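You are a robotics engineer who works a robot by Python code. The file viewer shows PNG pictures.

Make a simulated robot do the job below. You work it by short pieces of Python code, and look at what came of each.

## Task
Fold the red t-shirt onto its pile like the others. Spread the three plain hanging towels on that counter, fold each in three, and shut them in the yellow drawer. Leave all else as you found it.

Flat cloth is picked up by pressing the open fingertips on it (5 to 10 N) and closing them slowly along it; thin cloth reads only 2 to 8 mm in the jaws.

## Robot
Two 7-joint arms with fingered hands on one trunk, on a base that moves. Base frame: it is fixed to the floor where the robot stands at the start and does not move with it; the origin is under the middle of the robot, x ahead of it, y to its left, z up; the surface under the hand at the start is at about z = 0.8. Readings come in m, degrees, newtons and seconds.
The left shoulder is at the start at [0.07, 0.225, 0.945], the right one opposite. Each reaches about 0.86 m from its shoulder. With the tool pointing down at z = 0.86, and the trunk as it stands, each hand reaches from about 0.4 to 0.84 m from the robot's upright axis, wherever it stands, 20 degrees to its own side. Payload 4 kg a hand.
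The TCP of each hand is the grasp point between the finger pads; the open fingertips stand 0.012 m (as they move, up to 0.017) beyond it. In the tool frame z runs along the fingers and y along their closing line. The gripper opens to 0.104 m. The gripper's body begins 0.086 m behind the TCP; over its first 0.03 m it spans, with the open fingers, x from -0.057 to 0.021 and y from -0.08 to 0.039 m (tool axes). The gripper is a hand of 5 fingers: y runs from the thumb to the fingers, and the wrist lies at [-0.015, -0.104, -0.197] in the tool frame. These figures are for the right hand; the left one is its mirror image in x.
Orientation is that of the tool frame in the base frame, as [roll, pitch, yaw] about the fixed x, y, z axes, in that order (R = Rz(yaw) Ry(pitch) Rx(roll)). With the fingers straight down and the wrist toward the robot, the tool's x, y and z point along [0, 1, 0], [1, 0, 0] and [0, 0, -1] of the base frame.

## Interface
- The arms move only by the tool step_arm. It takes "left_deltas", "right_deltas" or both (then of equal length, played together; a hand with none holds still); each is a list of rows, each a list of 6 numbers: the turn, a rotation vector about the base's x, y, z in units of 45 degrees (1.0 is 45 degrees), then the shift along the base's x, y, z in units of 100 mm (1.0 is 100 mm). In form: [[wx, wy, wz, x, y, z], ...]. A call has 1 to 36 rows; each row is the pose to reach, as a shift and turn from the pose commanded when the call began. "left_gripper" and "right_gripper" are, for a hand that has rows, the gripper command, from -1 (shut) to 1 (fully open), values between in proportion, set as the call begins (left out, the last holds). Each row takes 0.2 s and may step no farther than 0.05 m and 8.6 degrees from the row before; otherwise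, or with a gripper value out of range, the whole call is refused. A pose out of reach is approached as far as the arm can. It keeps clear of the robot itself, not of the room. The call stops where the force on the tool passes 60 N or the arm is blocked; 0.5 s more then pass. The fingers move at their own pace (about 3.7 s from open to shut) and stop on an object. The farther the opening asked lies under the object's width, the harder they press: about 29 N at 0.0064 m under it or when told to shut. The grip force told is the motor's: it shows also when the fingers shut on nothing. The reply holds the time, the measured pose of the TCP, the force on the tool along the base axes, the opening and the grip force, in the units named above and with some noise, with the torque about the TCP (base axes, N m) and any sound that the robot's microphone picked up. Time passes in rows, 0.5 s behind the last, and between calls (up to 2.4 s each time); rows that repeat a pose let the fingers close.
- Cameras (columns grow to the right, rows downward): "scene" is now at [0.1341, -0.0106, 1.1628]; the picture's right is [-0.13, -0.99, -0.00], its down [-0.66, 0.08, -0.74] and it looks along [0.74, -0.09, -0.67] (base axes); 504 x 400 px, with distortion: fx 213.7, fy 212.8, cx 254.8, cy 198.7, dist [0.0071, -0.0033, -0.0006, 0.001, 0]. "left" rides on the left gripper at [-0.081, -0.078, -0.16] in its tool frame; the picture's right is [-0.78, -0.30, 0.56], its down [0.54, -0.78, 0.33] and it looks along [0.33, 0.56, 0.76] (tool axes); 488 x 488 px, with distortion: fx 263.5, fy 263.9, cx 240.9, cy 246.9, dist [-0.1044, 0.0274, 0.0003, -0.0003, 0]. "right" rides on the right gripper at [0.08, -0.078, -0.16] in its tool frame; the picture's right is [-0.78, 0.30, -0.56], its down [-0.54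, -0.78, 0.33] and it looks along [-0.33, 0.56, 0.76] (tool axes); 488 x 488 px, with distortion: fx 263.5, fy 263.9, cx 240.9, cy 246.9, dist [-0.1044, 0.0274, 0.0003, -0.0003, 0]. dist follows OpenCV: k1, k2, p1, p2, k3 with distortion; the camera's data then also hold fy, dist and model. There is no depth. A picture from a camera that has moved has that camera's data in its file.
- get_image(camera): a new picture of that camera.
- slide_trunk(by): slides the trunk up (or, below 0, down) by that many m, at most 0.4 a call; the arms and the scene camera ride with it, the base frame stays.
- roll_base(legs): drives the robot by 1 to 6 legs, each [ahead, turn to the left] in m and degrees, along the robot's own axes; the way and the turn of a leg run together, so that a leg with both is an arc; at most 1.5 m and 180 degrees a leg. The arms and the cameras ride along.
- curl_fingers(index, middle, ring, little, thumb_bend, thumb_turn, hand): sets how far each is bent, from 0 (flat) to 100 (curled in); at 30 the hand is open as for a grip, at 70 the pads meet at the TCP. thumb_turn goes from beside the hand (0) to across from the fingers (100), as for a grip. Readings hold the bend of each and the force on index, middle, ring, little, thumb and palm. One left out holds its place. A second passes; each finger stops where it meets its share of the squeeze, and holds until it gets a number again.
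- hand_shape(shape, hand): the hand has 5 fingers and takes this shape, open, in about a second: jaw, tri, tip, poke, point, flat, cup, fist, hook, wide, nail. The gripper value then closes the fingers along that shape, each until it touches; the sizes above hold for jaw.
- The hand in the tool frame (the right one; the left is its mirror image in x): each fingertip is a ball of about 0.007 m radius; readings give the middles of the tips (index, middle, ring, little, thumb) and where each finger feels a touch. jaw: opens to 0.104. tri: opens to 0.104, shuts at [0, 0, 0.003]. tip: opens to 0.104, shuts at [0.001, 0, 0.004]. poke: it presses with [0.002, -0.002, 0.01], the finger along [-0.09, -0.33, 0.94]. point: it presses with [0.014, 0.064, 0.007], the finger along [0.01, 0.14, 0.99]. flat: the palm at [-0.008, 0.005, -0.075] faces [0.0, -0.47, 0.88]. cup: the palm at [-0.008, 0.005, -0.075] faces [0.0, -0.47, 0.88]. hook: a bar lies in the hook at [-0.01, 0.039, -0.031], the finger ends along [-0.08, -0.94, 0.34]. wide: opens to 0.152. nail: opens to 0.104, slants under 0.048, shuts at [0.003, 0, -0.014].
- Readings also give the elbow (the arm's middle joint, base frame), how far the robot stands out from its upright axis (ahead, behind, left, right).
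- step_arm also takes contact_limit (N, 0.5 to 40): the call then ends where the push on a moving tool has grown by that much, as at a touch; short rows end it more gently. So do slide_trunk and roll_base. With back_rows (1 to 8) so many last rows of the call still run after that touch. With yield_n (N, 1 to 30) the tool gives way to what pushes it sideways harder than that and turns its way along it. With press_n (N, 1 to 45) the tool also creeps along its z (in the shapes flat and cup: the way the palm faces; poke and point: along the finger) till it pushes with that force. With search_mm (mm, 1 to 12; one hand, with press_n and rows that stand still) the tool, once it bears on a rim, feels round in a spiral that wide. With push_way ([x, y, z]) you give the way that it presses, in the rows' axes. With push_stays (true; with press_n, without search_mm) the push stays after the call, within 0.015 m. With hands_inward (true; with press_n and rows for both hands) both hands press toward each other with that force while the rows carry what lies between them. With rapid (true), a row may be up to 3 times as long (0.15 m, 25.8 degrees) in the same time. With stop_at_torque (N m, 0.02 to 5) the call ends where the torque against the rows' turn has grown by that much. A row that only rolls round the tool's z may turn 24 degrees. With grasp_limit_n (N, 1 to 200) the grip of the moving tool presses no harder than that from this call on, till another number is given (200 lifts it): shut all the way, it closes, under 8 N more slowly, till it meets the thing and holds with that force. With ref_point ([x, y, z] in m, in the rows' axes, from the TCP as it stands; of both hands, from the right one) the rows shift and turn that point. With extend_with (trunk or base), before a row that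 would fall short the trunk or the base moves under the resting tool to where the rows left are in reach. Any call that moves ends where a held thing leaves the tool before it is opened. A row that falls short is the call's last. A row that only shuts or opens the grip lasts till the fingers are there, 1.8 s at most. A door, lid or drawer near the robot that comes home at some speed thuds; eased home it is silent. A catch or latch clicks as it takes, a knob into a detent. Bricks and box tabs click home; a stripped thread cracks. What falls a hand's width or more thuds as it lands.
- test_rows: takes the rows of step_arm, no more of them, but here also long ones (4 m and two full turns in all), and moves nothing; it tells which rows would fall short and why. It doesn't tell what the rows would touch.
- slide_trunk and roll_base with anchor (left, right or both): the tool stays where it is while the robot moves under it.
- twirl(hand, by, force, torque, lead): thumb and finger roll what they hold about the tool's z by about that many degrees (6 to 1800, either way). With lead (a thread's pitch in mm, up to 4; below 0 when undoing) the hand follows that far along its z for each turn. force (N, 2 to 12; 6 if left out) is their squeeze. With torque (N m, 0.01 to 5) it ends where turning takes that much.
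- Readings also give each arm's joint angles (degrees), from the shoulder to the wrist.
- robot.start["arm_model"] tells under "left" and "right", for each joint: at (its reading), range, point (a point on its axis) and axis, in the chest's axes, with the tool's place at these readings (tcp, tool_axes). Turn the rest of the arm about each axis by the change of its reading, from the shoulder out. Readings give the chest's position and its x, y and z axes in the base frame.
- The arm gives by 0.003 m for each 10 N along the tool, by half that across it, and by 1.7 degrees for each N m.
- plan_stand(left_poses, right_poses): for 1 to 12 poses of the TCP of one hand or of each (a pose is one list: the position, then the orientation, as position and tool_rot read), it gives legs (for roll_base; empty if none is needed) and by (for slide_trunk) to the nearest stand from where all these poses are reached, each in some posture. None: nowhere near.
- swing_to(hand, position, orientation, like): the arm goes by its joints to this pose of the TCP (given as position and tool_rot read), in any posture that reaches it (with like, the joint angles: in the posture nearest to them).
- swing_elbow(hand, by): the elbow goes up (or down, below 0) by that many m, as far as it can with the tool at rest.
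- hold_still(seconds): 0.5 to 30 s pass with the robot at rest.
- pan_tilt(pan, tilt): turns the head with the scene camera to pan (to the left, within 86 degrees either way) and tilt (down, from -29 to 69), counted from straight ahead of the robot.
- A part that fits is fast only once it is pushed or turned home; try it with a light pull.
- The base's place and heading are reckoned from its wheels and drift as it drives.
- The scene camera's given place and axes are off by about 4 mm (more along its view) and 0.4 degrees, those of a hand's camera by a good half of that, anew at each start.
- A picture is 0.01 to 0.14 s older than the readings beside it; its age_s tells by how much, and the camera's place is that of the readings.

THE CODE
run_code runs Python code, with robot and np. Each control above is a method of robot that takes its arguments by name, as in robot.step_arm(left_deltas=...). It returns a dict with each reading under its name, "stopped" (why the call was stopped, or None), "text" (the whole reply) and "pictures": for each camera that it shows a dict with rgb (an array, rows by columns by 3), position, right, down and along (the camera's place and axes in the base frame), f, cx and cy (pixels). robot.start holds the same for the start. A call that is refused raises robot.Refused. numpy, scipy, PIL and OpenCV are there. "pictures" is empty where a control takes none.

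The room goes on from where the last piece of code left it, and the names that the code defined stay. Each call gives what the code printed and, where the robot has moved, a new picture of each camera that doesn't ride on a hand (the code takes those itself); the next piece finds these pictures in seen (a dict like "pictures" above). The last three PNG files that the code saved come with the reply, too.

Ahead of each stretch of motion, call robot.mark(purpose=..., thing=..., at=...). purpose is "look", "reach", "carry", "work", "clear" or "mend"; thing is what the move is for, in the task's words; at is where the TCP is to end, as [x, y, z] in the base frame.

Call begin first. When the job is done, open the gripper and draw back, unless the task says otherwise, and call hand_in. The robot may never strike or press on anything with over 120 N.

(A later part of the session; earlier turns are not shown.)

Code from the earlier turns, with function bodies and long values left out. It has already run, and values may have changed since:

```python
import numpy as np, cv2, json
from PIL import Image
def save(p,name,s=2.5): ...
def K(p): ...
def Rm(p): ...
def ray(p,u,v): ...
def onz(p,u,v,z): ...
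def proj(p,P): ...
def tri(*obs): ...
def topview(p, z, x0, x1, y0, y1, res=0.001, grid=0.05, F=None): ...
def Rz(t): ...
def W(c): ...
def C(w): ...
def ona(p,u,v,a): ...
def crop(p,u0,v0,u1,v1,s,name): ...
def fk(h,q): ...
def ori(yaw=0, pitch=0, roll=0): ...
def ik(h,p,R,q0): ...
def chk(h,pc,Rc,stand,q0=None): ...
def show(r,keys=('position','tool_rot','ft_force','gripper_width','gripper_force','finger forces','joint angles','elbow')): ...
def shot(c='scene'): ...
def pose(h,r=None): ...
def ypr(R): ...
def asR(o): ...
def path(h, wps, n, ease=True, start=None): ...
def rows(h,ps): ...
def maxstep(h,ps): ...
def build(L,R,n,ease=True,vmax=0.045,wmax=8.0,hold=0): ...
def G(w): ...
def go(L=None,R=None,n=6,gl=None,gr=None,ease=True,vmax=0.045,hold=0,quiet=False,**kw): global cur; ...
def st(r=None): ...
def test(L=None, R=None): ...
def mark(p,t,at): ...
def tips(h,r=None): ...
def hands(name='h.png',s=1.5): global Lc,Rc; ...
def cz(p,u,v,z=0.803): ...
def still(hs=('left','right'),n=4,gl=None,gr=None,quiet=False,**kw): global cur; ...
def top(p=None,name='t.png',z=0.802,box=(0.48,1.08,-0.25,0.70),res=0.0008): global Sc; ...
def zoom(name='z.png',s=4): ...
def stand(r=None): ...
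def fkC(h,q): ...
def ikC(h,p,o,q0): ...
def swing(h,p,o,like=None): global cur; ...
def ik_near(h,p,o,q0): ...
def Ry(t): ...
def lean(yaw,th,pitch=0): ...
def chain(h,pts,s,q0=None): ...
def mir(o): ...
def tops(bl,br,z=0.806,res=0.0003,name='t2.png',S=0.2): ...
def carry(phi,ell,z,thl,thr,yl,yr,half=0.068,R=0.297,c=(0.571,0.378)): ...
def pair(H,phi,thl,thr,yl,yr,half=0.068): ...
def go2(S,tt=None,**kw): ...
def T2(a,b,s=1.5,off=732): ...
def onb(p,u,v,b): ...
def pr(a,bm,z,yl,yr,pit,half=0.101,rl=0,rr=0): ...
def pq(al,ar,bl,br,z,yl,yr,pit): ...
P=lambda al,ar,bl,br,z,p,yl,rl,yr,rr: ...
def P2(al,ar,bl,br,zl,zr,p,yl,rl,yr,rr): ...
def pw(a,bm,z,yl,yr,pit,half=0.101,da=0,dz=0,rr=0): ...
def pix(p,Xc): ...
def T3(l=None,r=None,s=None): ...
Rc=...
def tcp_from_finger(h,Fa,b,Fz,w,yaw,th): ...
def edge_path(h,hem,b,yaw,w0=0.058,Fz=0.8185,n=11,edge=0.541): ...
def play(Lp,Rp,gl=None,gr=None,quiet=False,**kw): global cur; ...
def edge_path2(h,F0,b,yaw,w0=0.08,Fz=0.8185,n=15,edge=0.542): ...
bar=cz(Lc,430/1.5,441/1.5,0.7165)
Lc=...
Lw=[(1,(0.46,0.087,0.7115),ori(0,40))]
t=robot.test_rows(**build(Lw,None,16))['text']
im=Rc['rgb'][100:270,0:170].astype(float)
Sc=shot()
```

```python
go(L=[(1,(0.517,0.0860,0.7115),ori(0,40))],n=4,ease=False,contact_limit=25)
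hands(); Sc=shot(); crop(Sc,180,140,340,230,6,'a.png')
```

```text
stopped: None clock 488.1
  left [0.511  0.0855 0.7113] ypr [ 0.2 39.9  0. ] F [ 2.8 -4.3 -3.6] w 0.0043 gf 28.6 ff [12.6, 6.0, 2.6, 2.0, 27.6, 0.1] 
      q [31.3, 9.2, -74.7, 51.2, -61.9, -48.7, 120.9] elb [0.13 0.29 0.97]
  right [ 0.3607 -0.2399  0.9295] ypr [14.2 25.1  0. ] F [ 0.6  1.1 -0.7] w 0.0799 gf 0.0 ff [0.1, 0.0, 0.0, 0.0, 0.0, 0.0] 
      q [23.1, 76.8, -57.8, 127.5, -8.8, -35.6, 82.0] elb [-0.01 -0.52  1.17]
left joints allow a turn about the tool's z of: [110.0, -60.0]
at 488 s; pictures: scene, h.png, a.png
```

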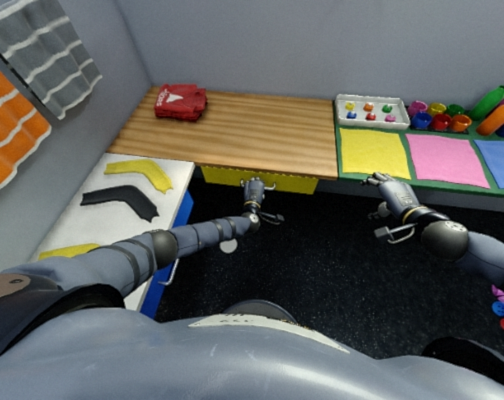

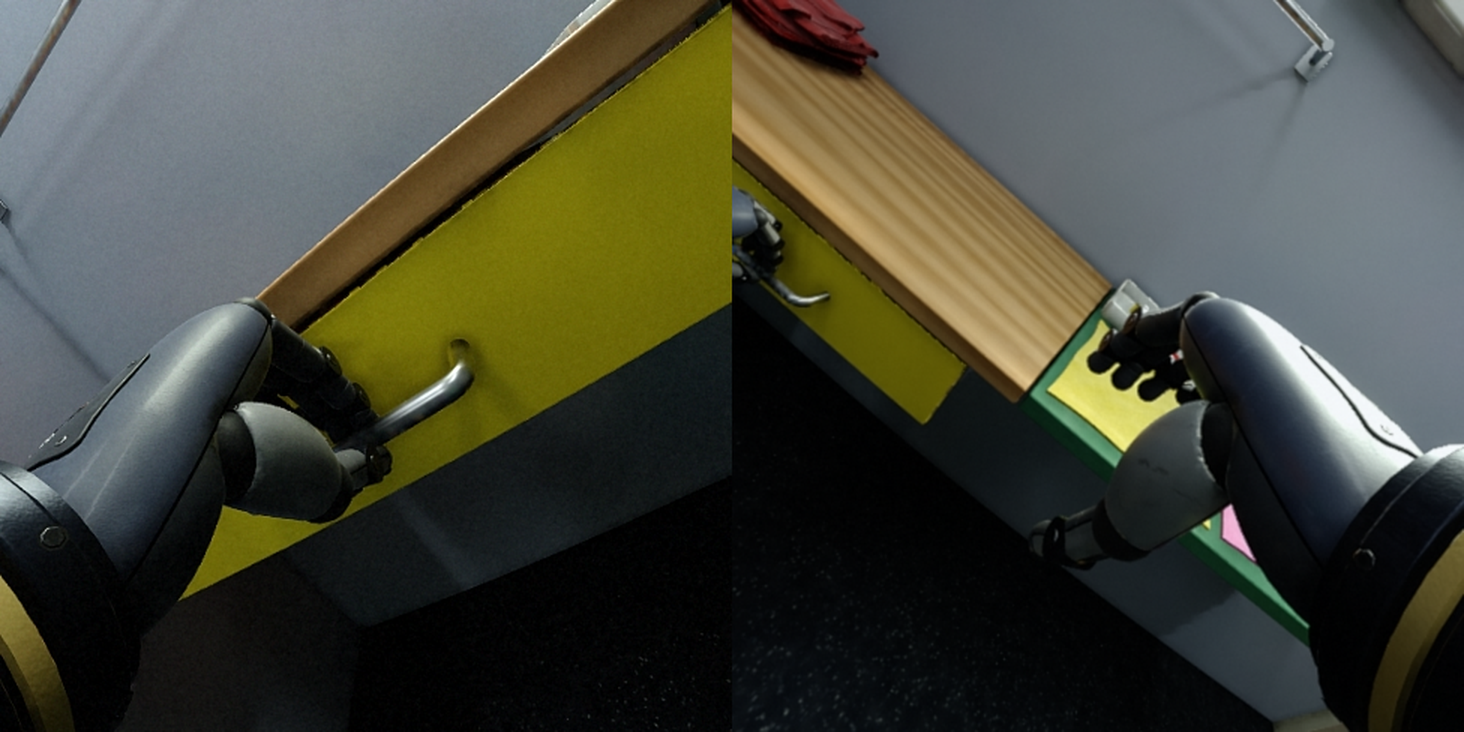

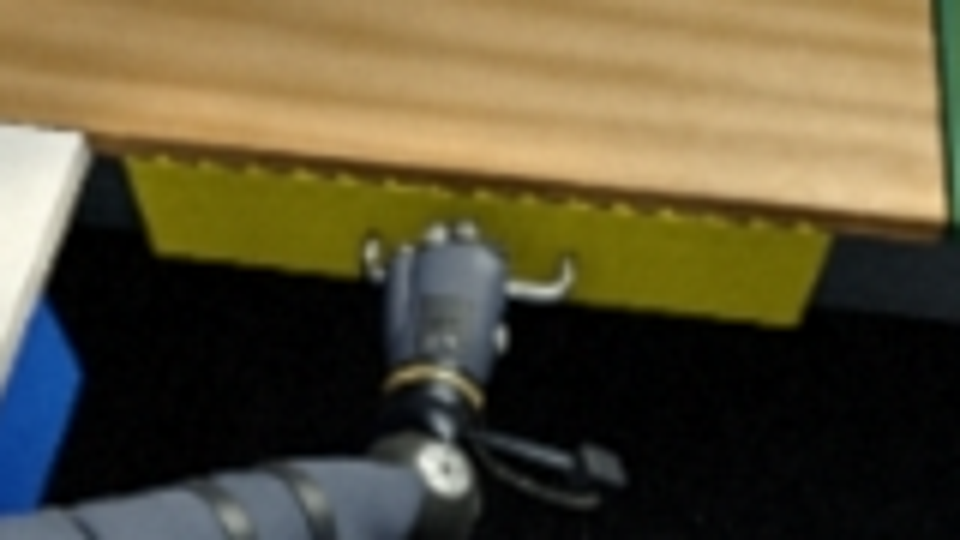

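```python
p0=pose('left')[0]
go(L=[(1,p0+[0.006,0,0],ori(0,40))],n=3,ease=False,contact_limit=15)
Sc=shot(); crop(Sc,180,140,340,230,6,'a.png')
```

```text
stopped: None clock 489.2
  left [0.5131 0.0866 0.711 ] ypr [ 0.1 39.8 -0.2] F [-6.  -0.3 -1. ] w 0.0043 gf 29.1 ff [11.4, 4.7, 2.1, 2.9, 29.0, 0.1] 
      q [31.6, 9.0, -74.7, 50.3, -62.1, -48.0, 121.7] elb [0.13 0.28 0.97]
  right [ 0.3596 -0.2395  0.9301] ypr [14.2 25.2  0. ] F [ 1.1  0.8 -0.7] w 0.0799 gf 0.1 ff [0.0, 0.0, 0.0, 0.0, 0.0, 0.0] 
      q [23.1, 76.8, -57.9, 127.5, -8.8, -35.6, 82.0] elb [-0.01 -0.52  1.17]
left joints allow a turn about the tool's z of: [110.0, -50.0]
at 489 s; pictures: scene, a.png
```

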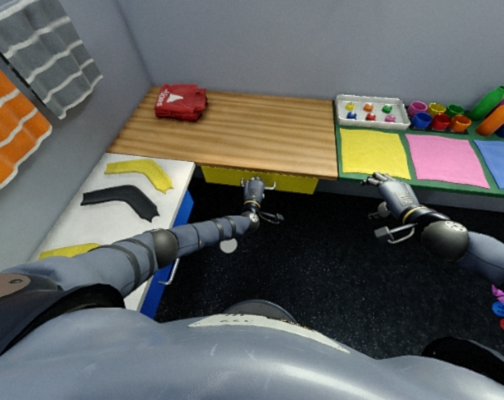

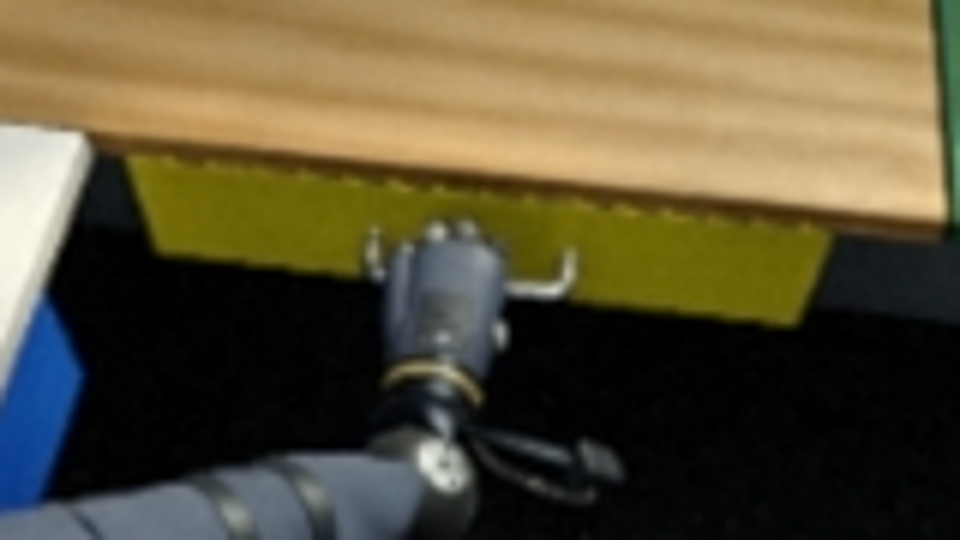

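```python
mark('clear','yellow drawer',(0.34,0.22,0.93))
p0=pose('left')[0]
go(L=[(0.4,p0+[-0.005,0,0.003],ori(0,40)),(0.7,p0+[-0.017,0,0.018],ori(0,40)),(1,p0+[-0.045,0,0.045],ori(0,38))],n=6,gl=0.027,quiet=True)
Lw=[(0.5,(0.41,0.13,0.85),ori(-6,32)),(1,(0.36,0.22,0.93),ori(-12,25))]
Rw=[(1,(0.35,-0.24,0.93),ori(14,25))]
t=robot.test_rows(**build(Lw,Rw,9))['text']; print(t)
go(L=Lw,R=Rw,n=9,gl=0.104,gr=0.104)
hands(); Sc=shot(); save(Sc['rgb'],'s.png',2.4); top(Sc,name='top.png',box=(0.0,1.1,-0.6,0.8),res=0.0012)
```

```text
every row is in reach
left fingertips at the last pose, as now bent (base frame): [[0.431, 0.044, 0.935], [0.44, 0.058, 0.936], [0.45, 0.072, 0.939], [0.456, 0.086, 0.951], [0.403, 0.071, 0.918]]
right fingertips at the last pose, as now bent (base frame): [[0.272, -0.36, 0.946], [0.269, -0.377, 0.946], [0.266, -0.393, 0.95], [0.257, -0.407, 0.964], [0.186, -0.352, 0.907]]
stopped: None clock 494.2
  left [0.3602 0.2189 0.9305] ypr [-12.   25.   -0.2] F [ 2.6 -2.2  1.8] w 0.1013 gf 0.1 ff [0.1, 0.0, 0.0, 0.0, 0.0, 0.0] 
      q [31.3, 63.8, -66.3, 130.9, -8.2, -53.4, 77.7] elb [0.04 0.54 1.12]
  right [ 0.3501 -0.2402  0.9299] ypr [14.2 25.2  0. ] F [ 1.   1.2 -0.6] w 0.097 gf 0.1 ff [0.0, 0.0, 0.0, 0.0, 0.0, 0.0] 
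      q [21.4, 77.9, -57.6, 128.7, -11.1, -35.9, 84.1] elb [-0.01 -0.52  1.18]
left joints allow a turn about the tool's z of: [50.0, -100.0]
right joints allow a turn about the tool's z of: [90.0, -20.0]
at 496 s; pictures: scene, h.png, s.png, top.png
```

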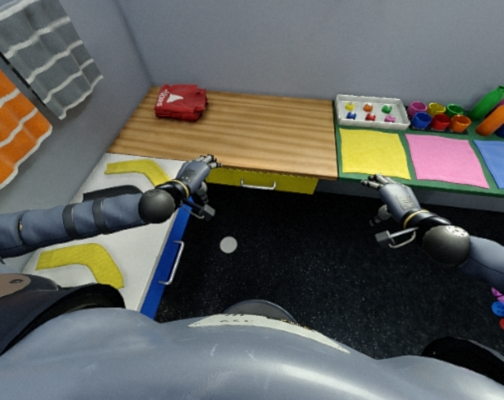

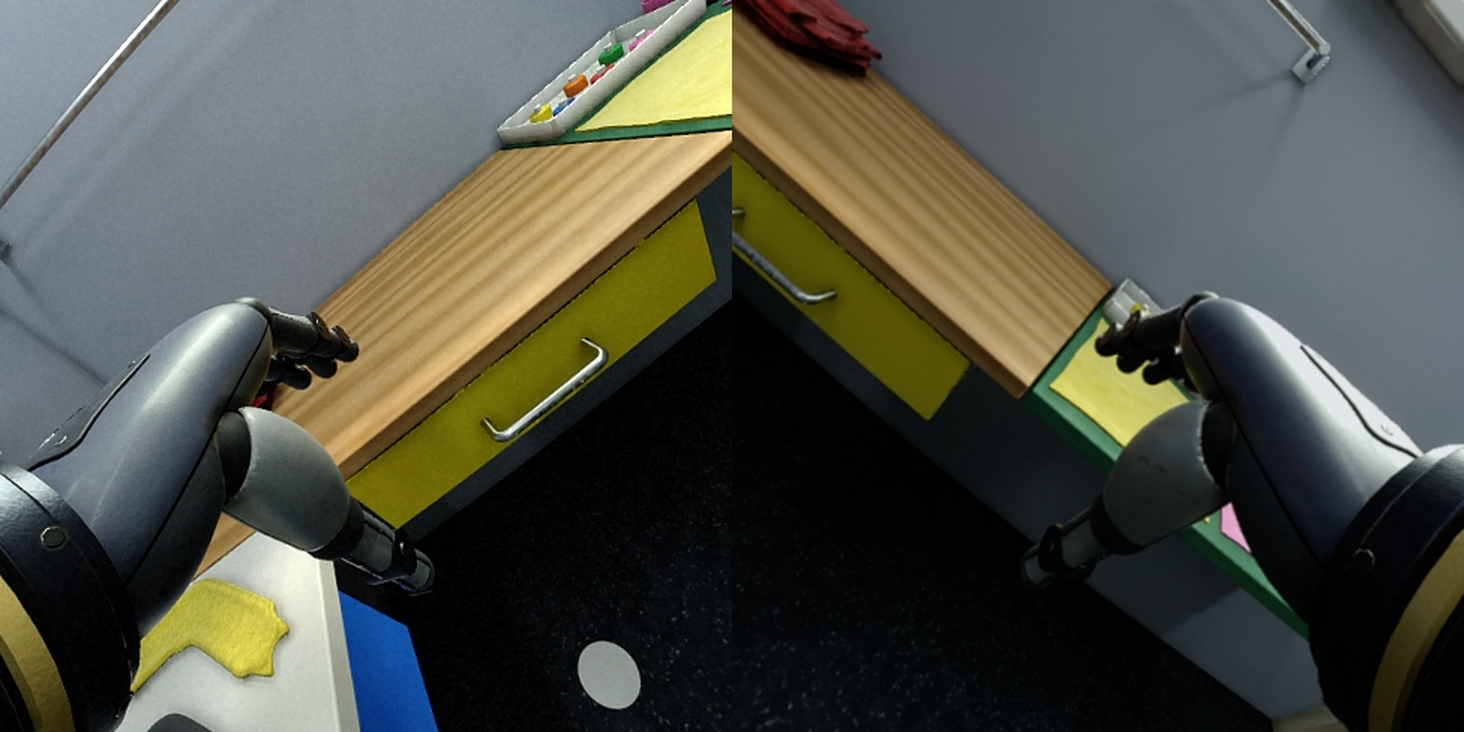

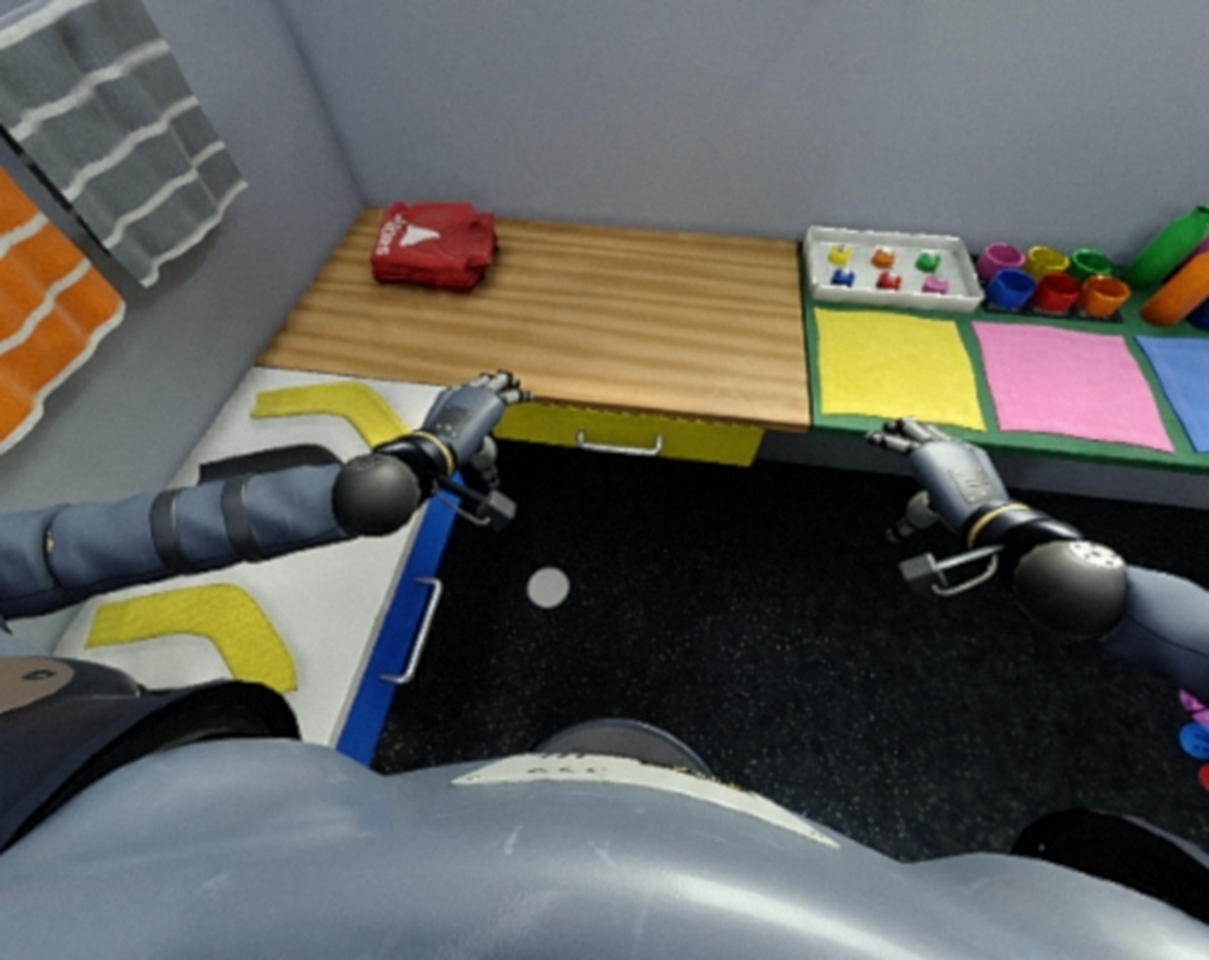

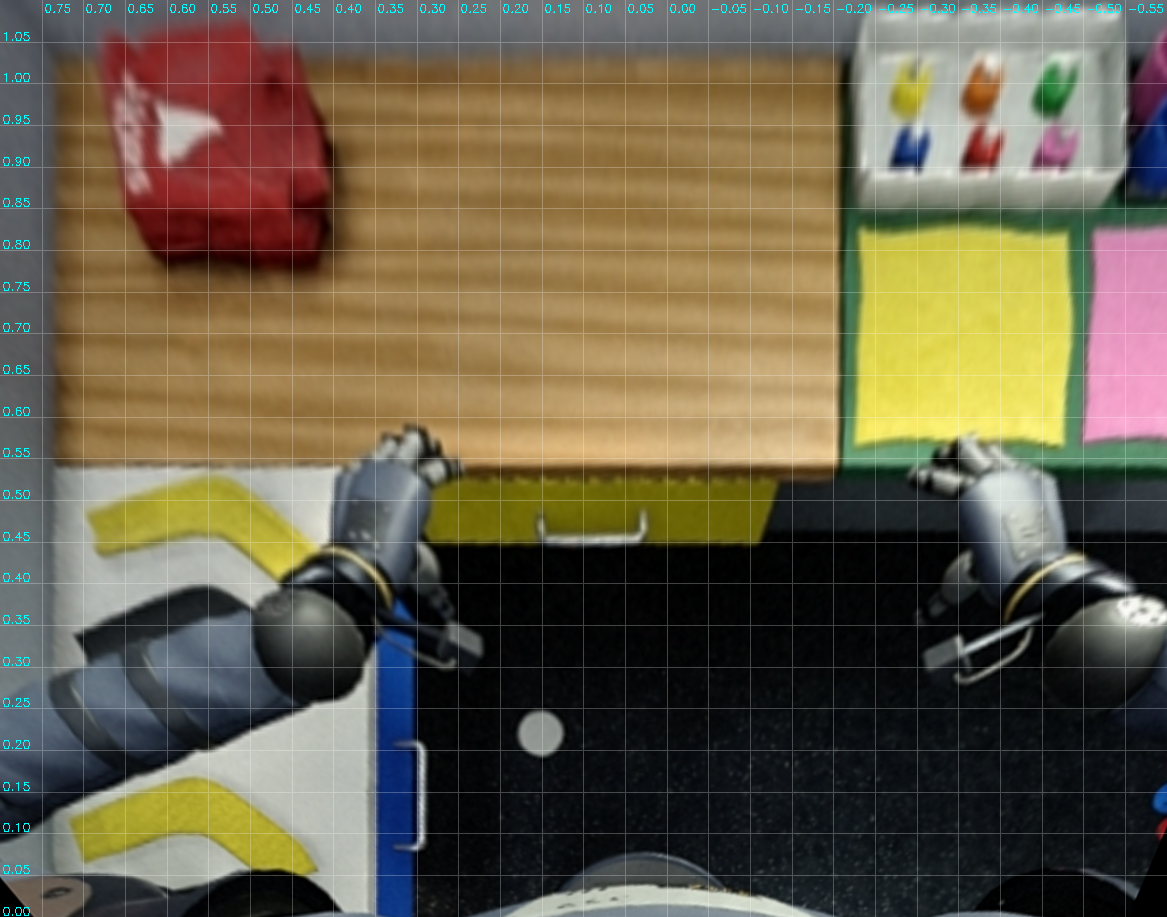

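```python
print('post root',T3((586,342),(833,295)),'front low right',T3((716,279),(929,420)),'slab low edge',cz(Lc,540/1.5,326/1.5,0.776))
p0=robot.start['pictures']['scene']
A=topview(p0,0.802,0.0,1.1,-0.6,0.8,F=W,res=0.002); B=topview(Sc,0.802,0.0,1.1,-0.6,0.8,F=W,res=0.002)
Image.fromarray(np.hstack([A,B])).save('cmp.png')
save(p0['rgb'],'a.png',2)
```

```text
post root (array([0.542, 0.027, 0.717]), [0.0011, 0.0011]) front low right (array([ 0.546, -0.144,  0.661]), [0.0016, 0.0016]) slab low edge [0.5393 0.0621 0.776 ]
at 496 s; pictures: cmp.png, a.png
```

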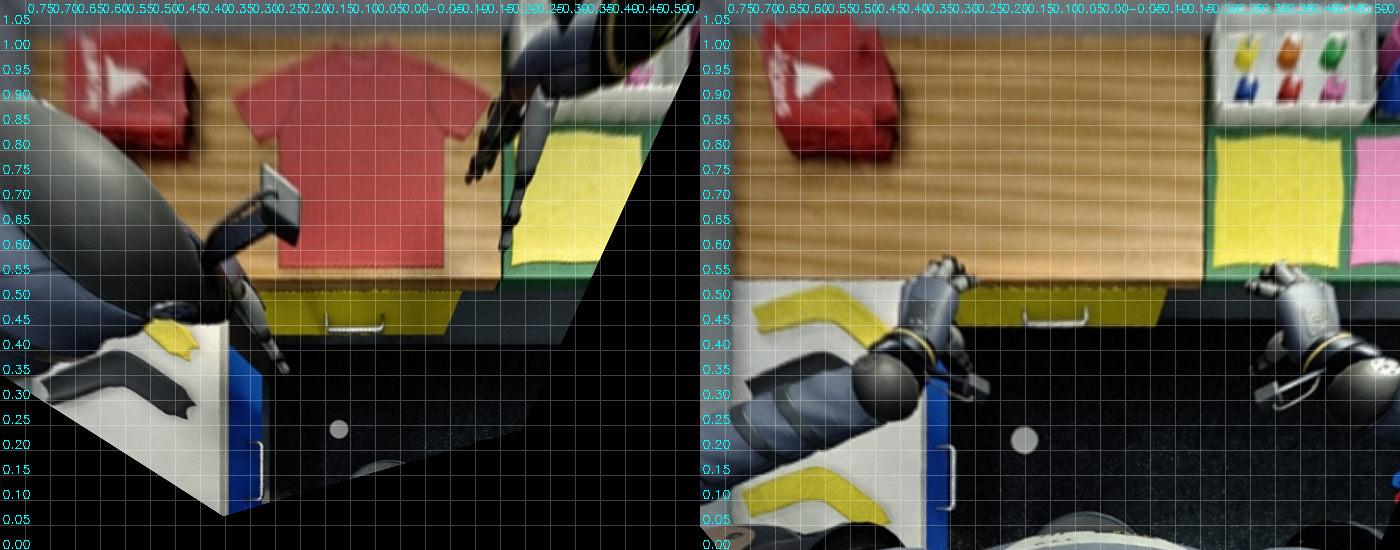

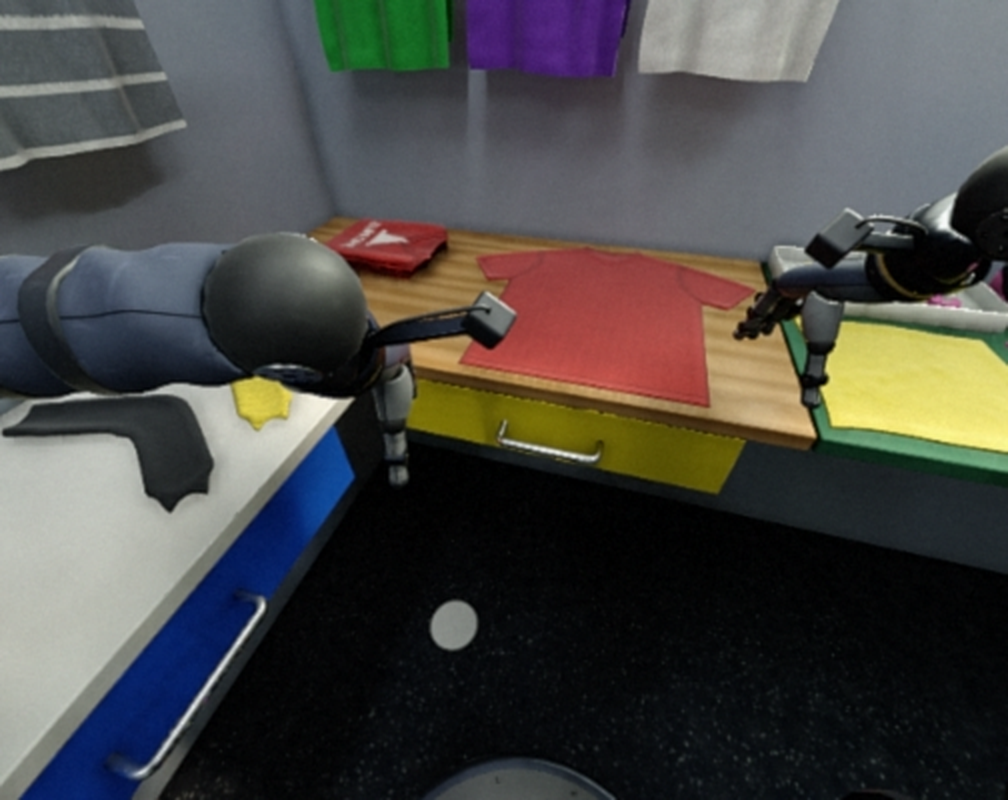

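Request:
hand_in()

```text
Handed in.
```

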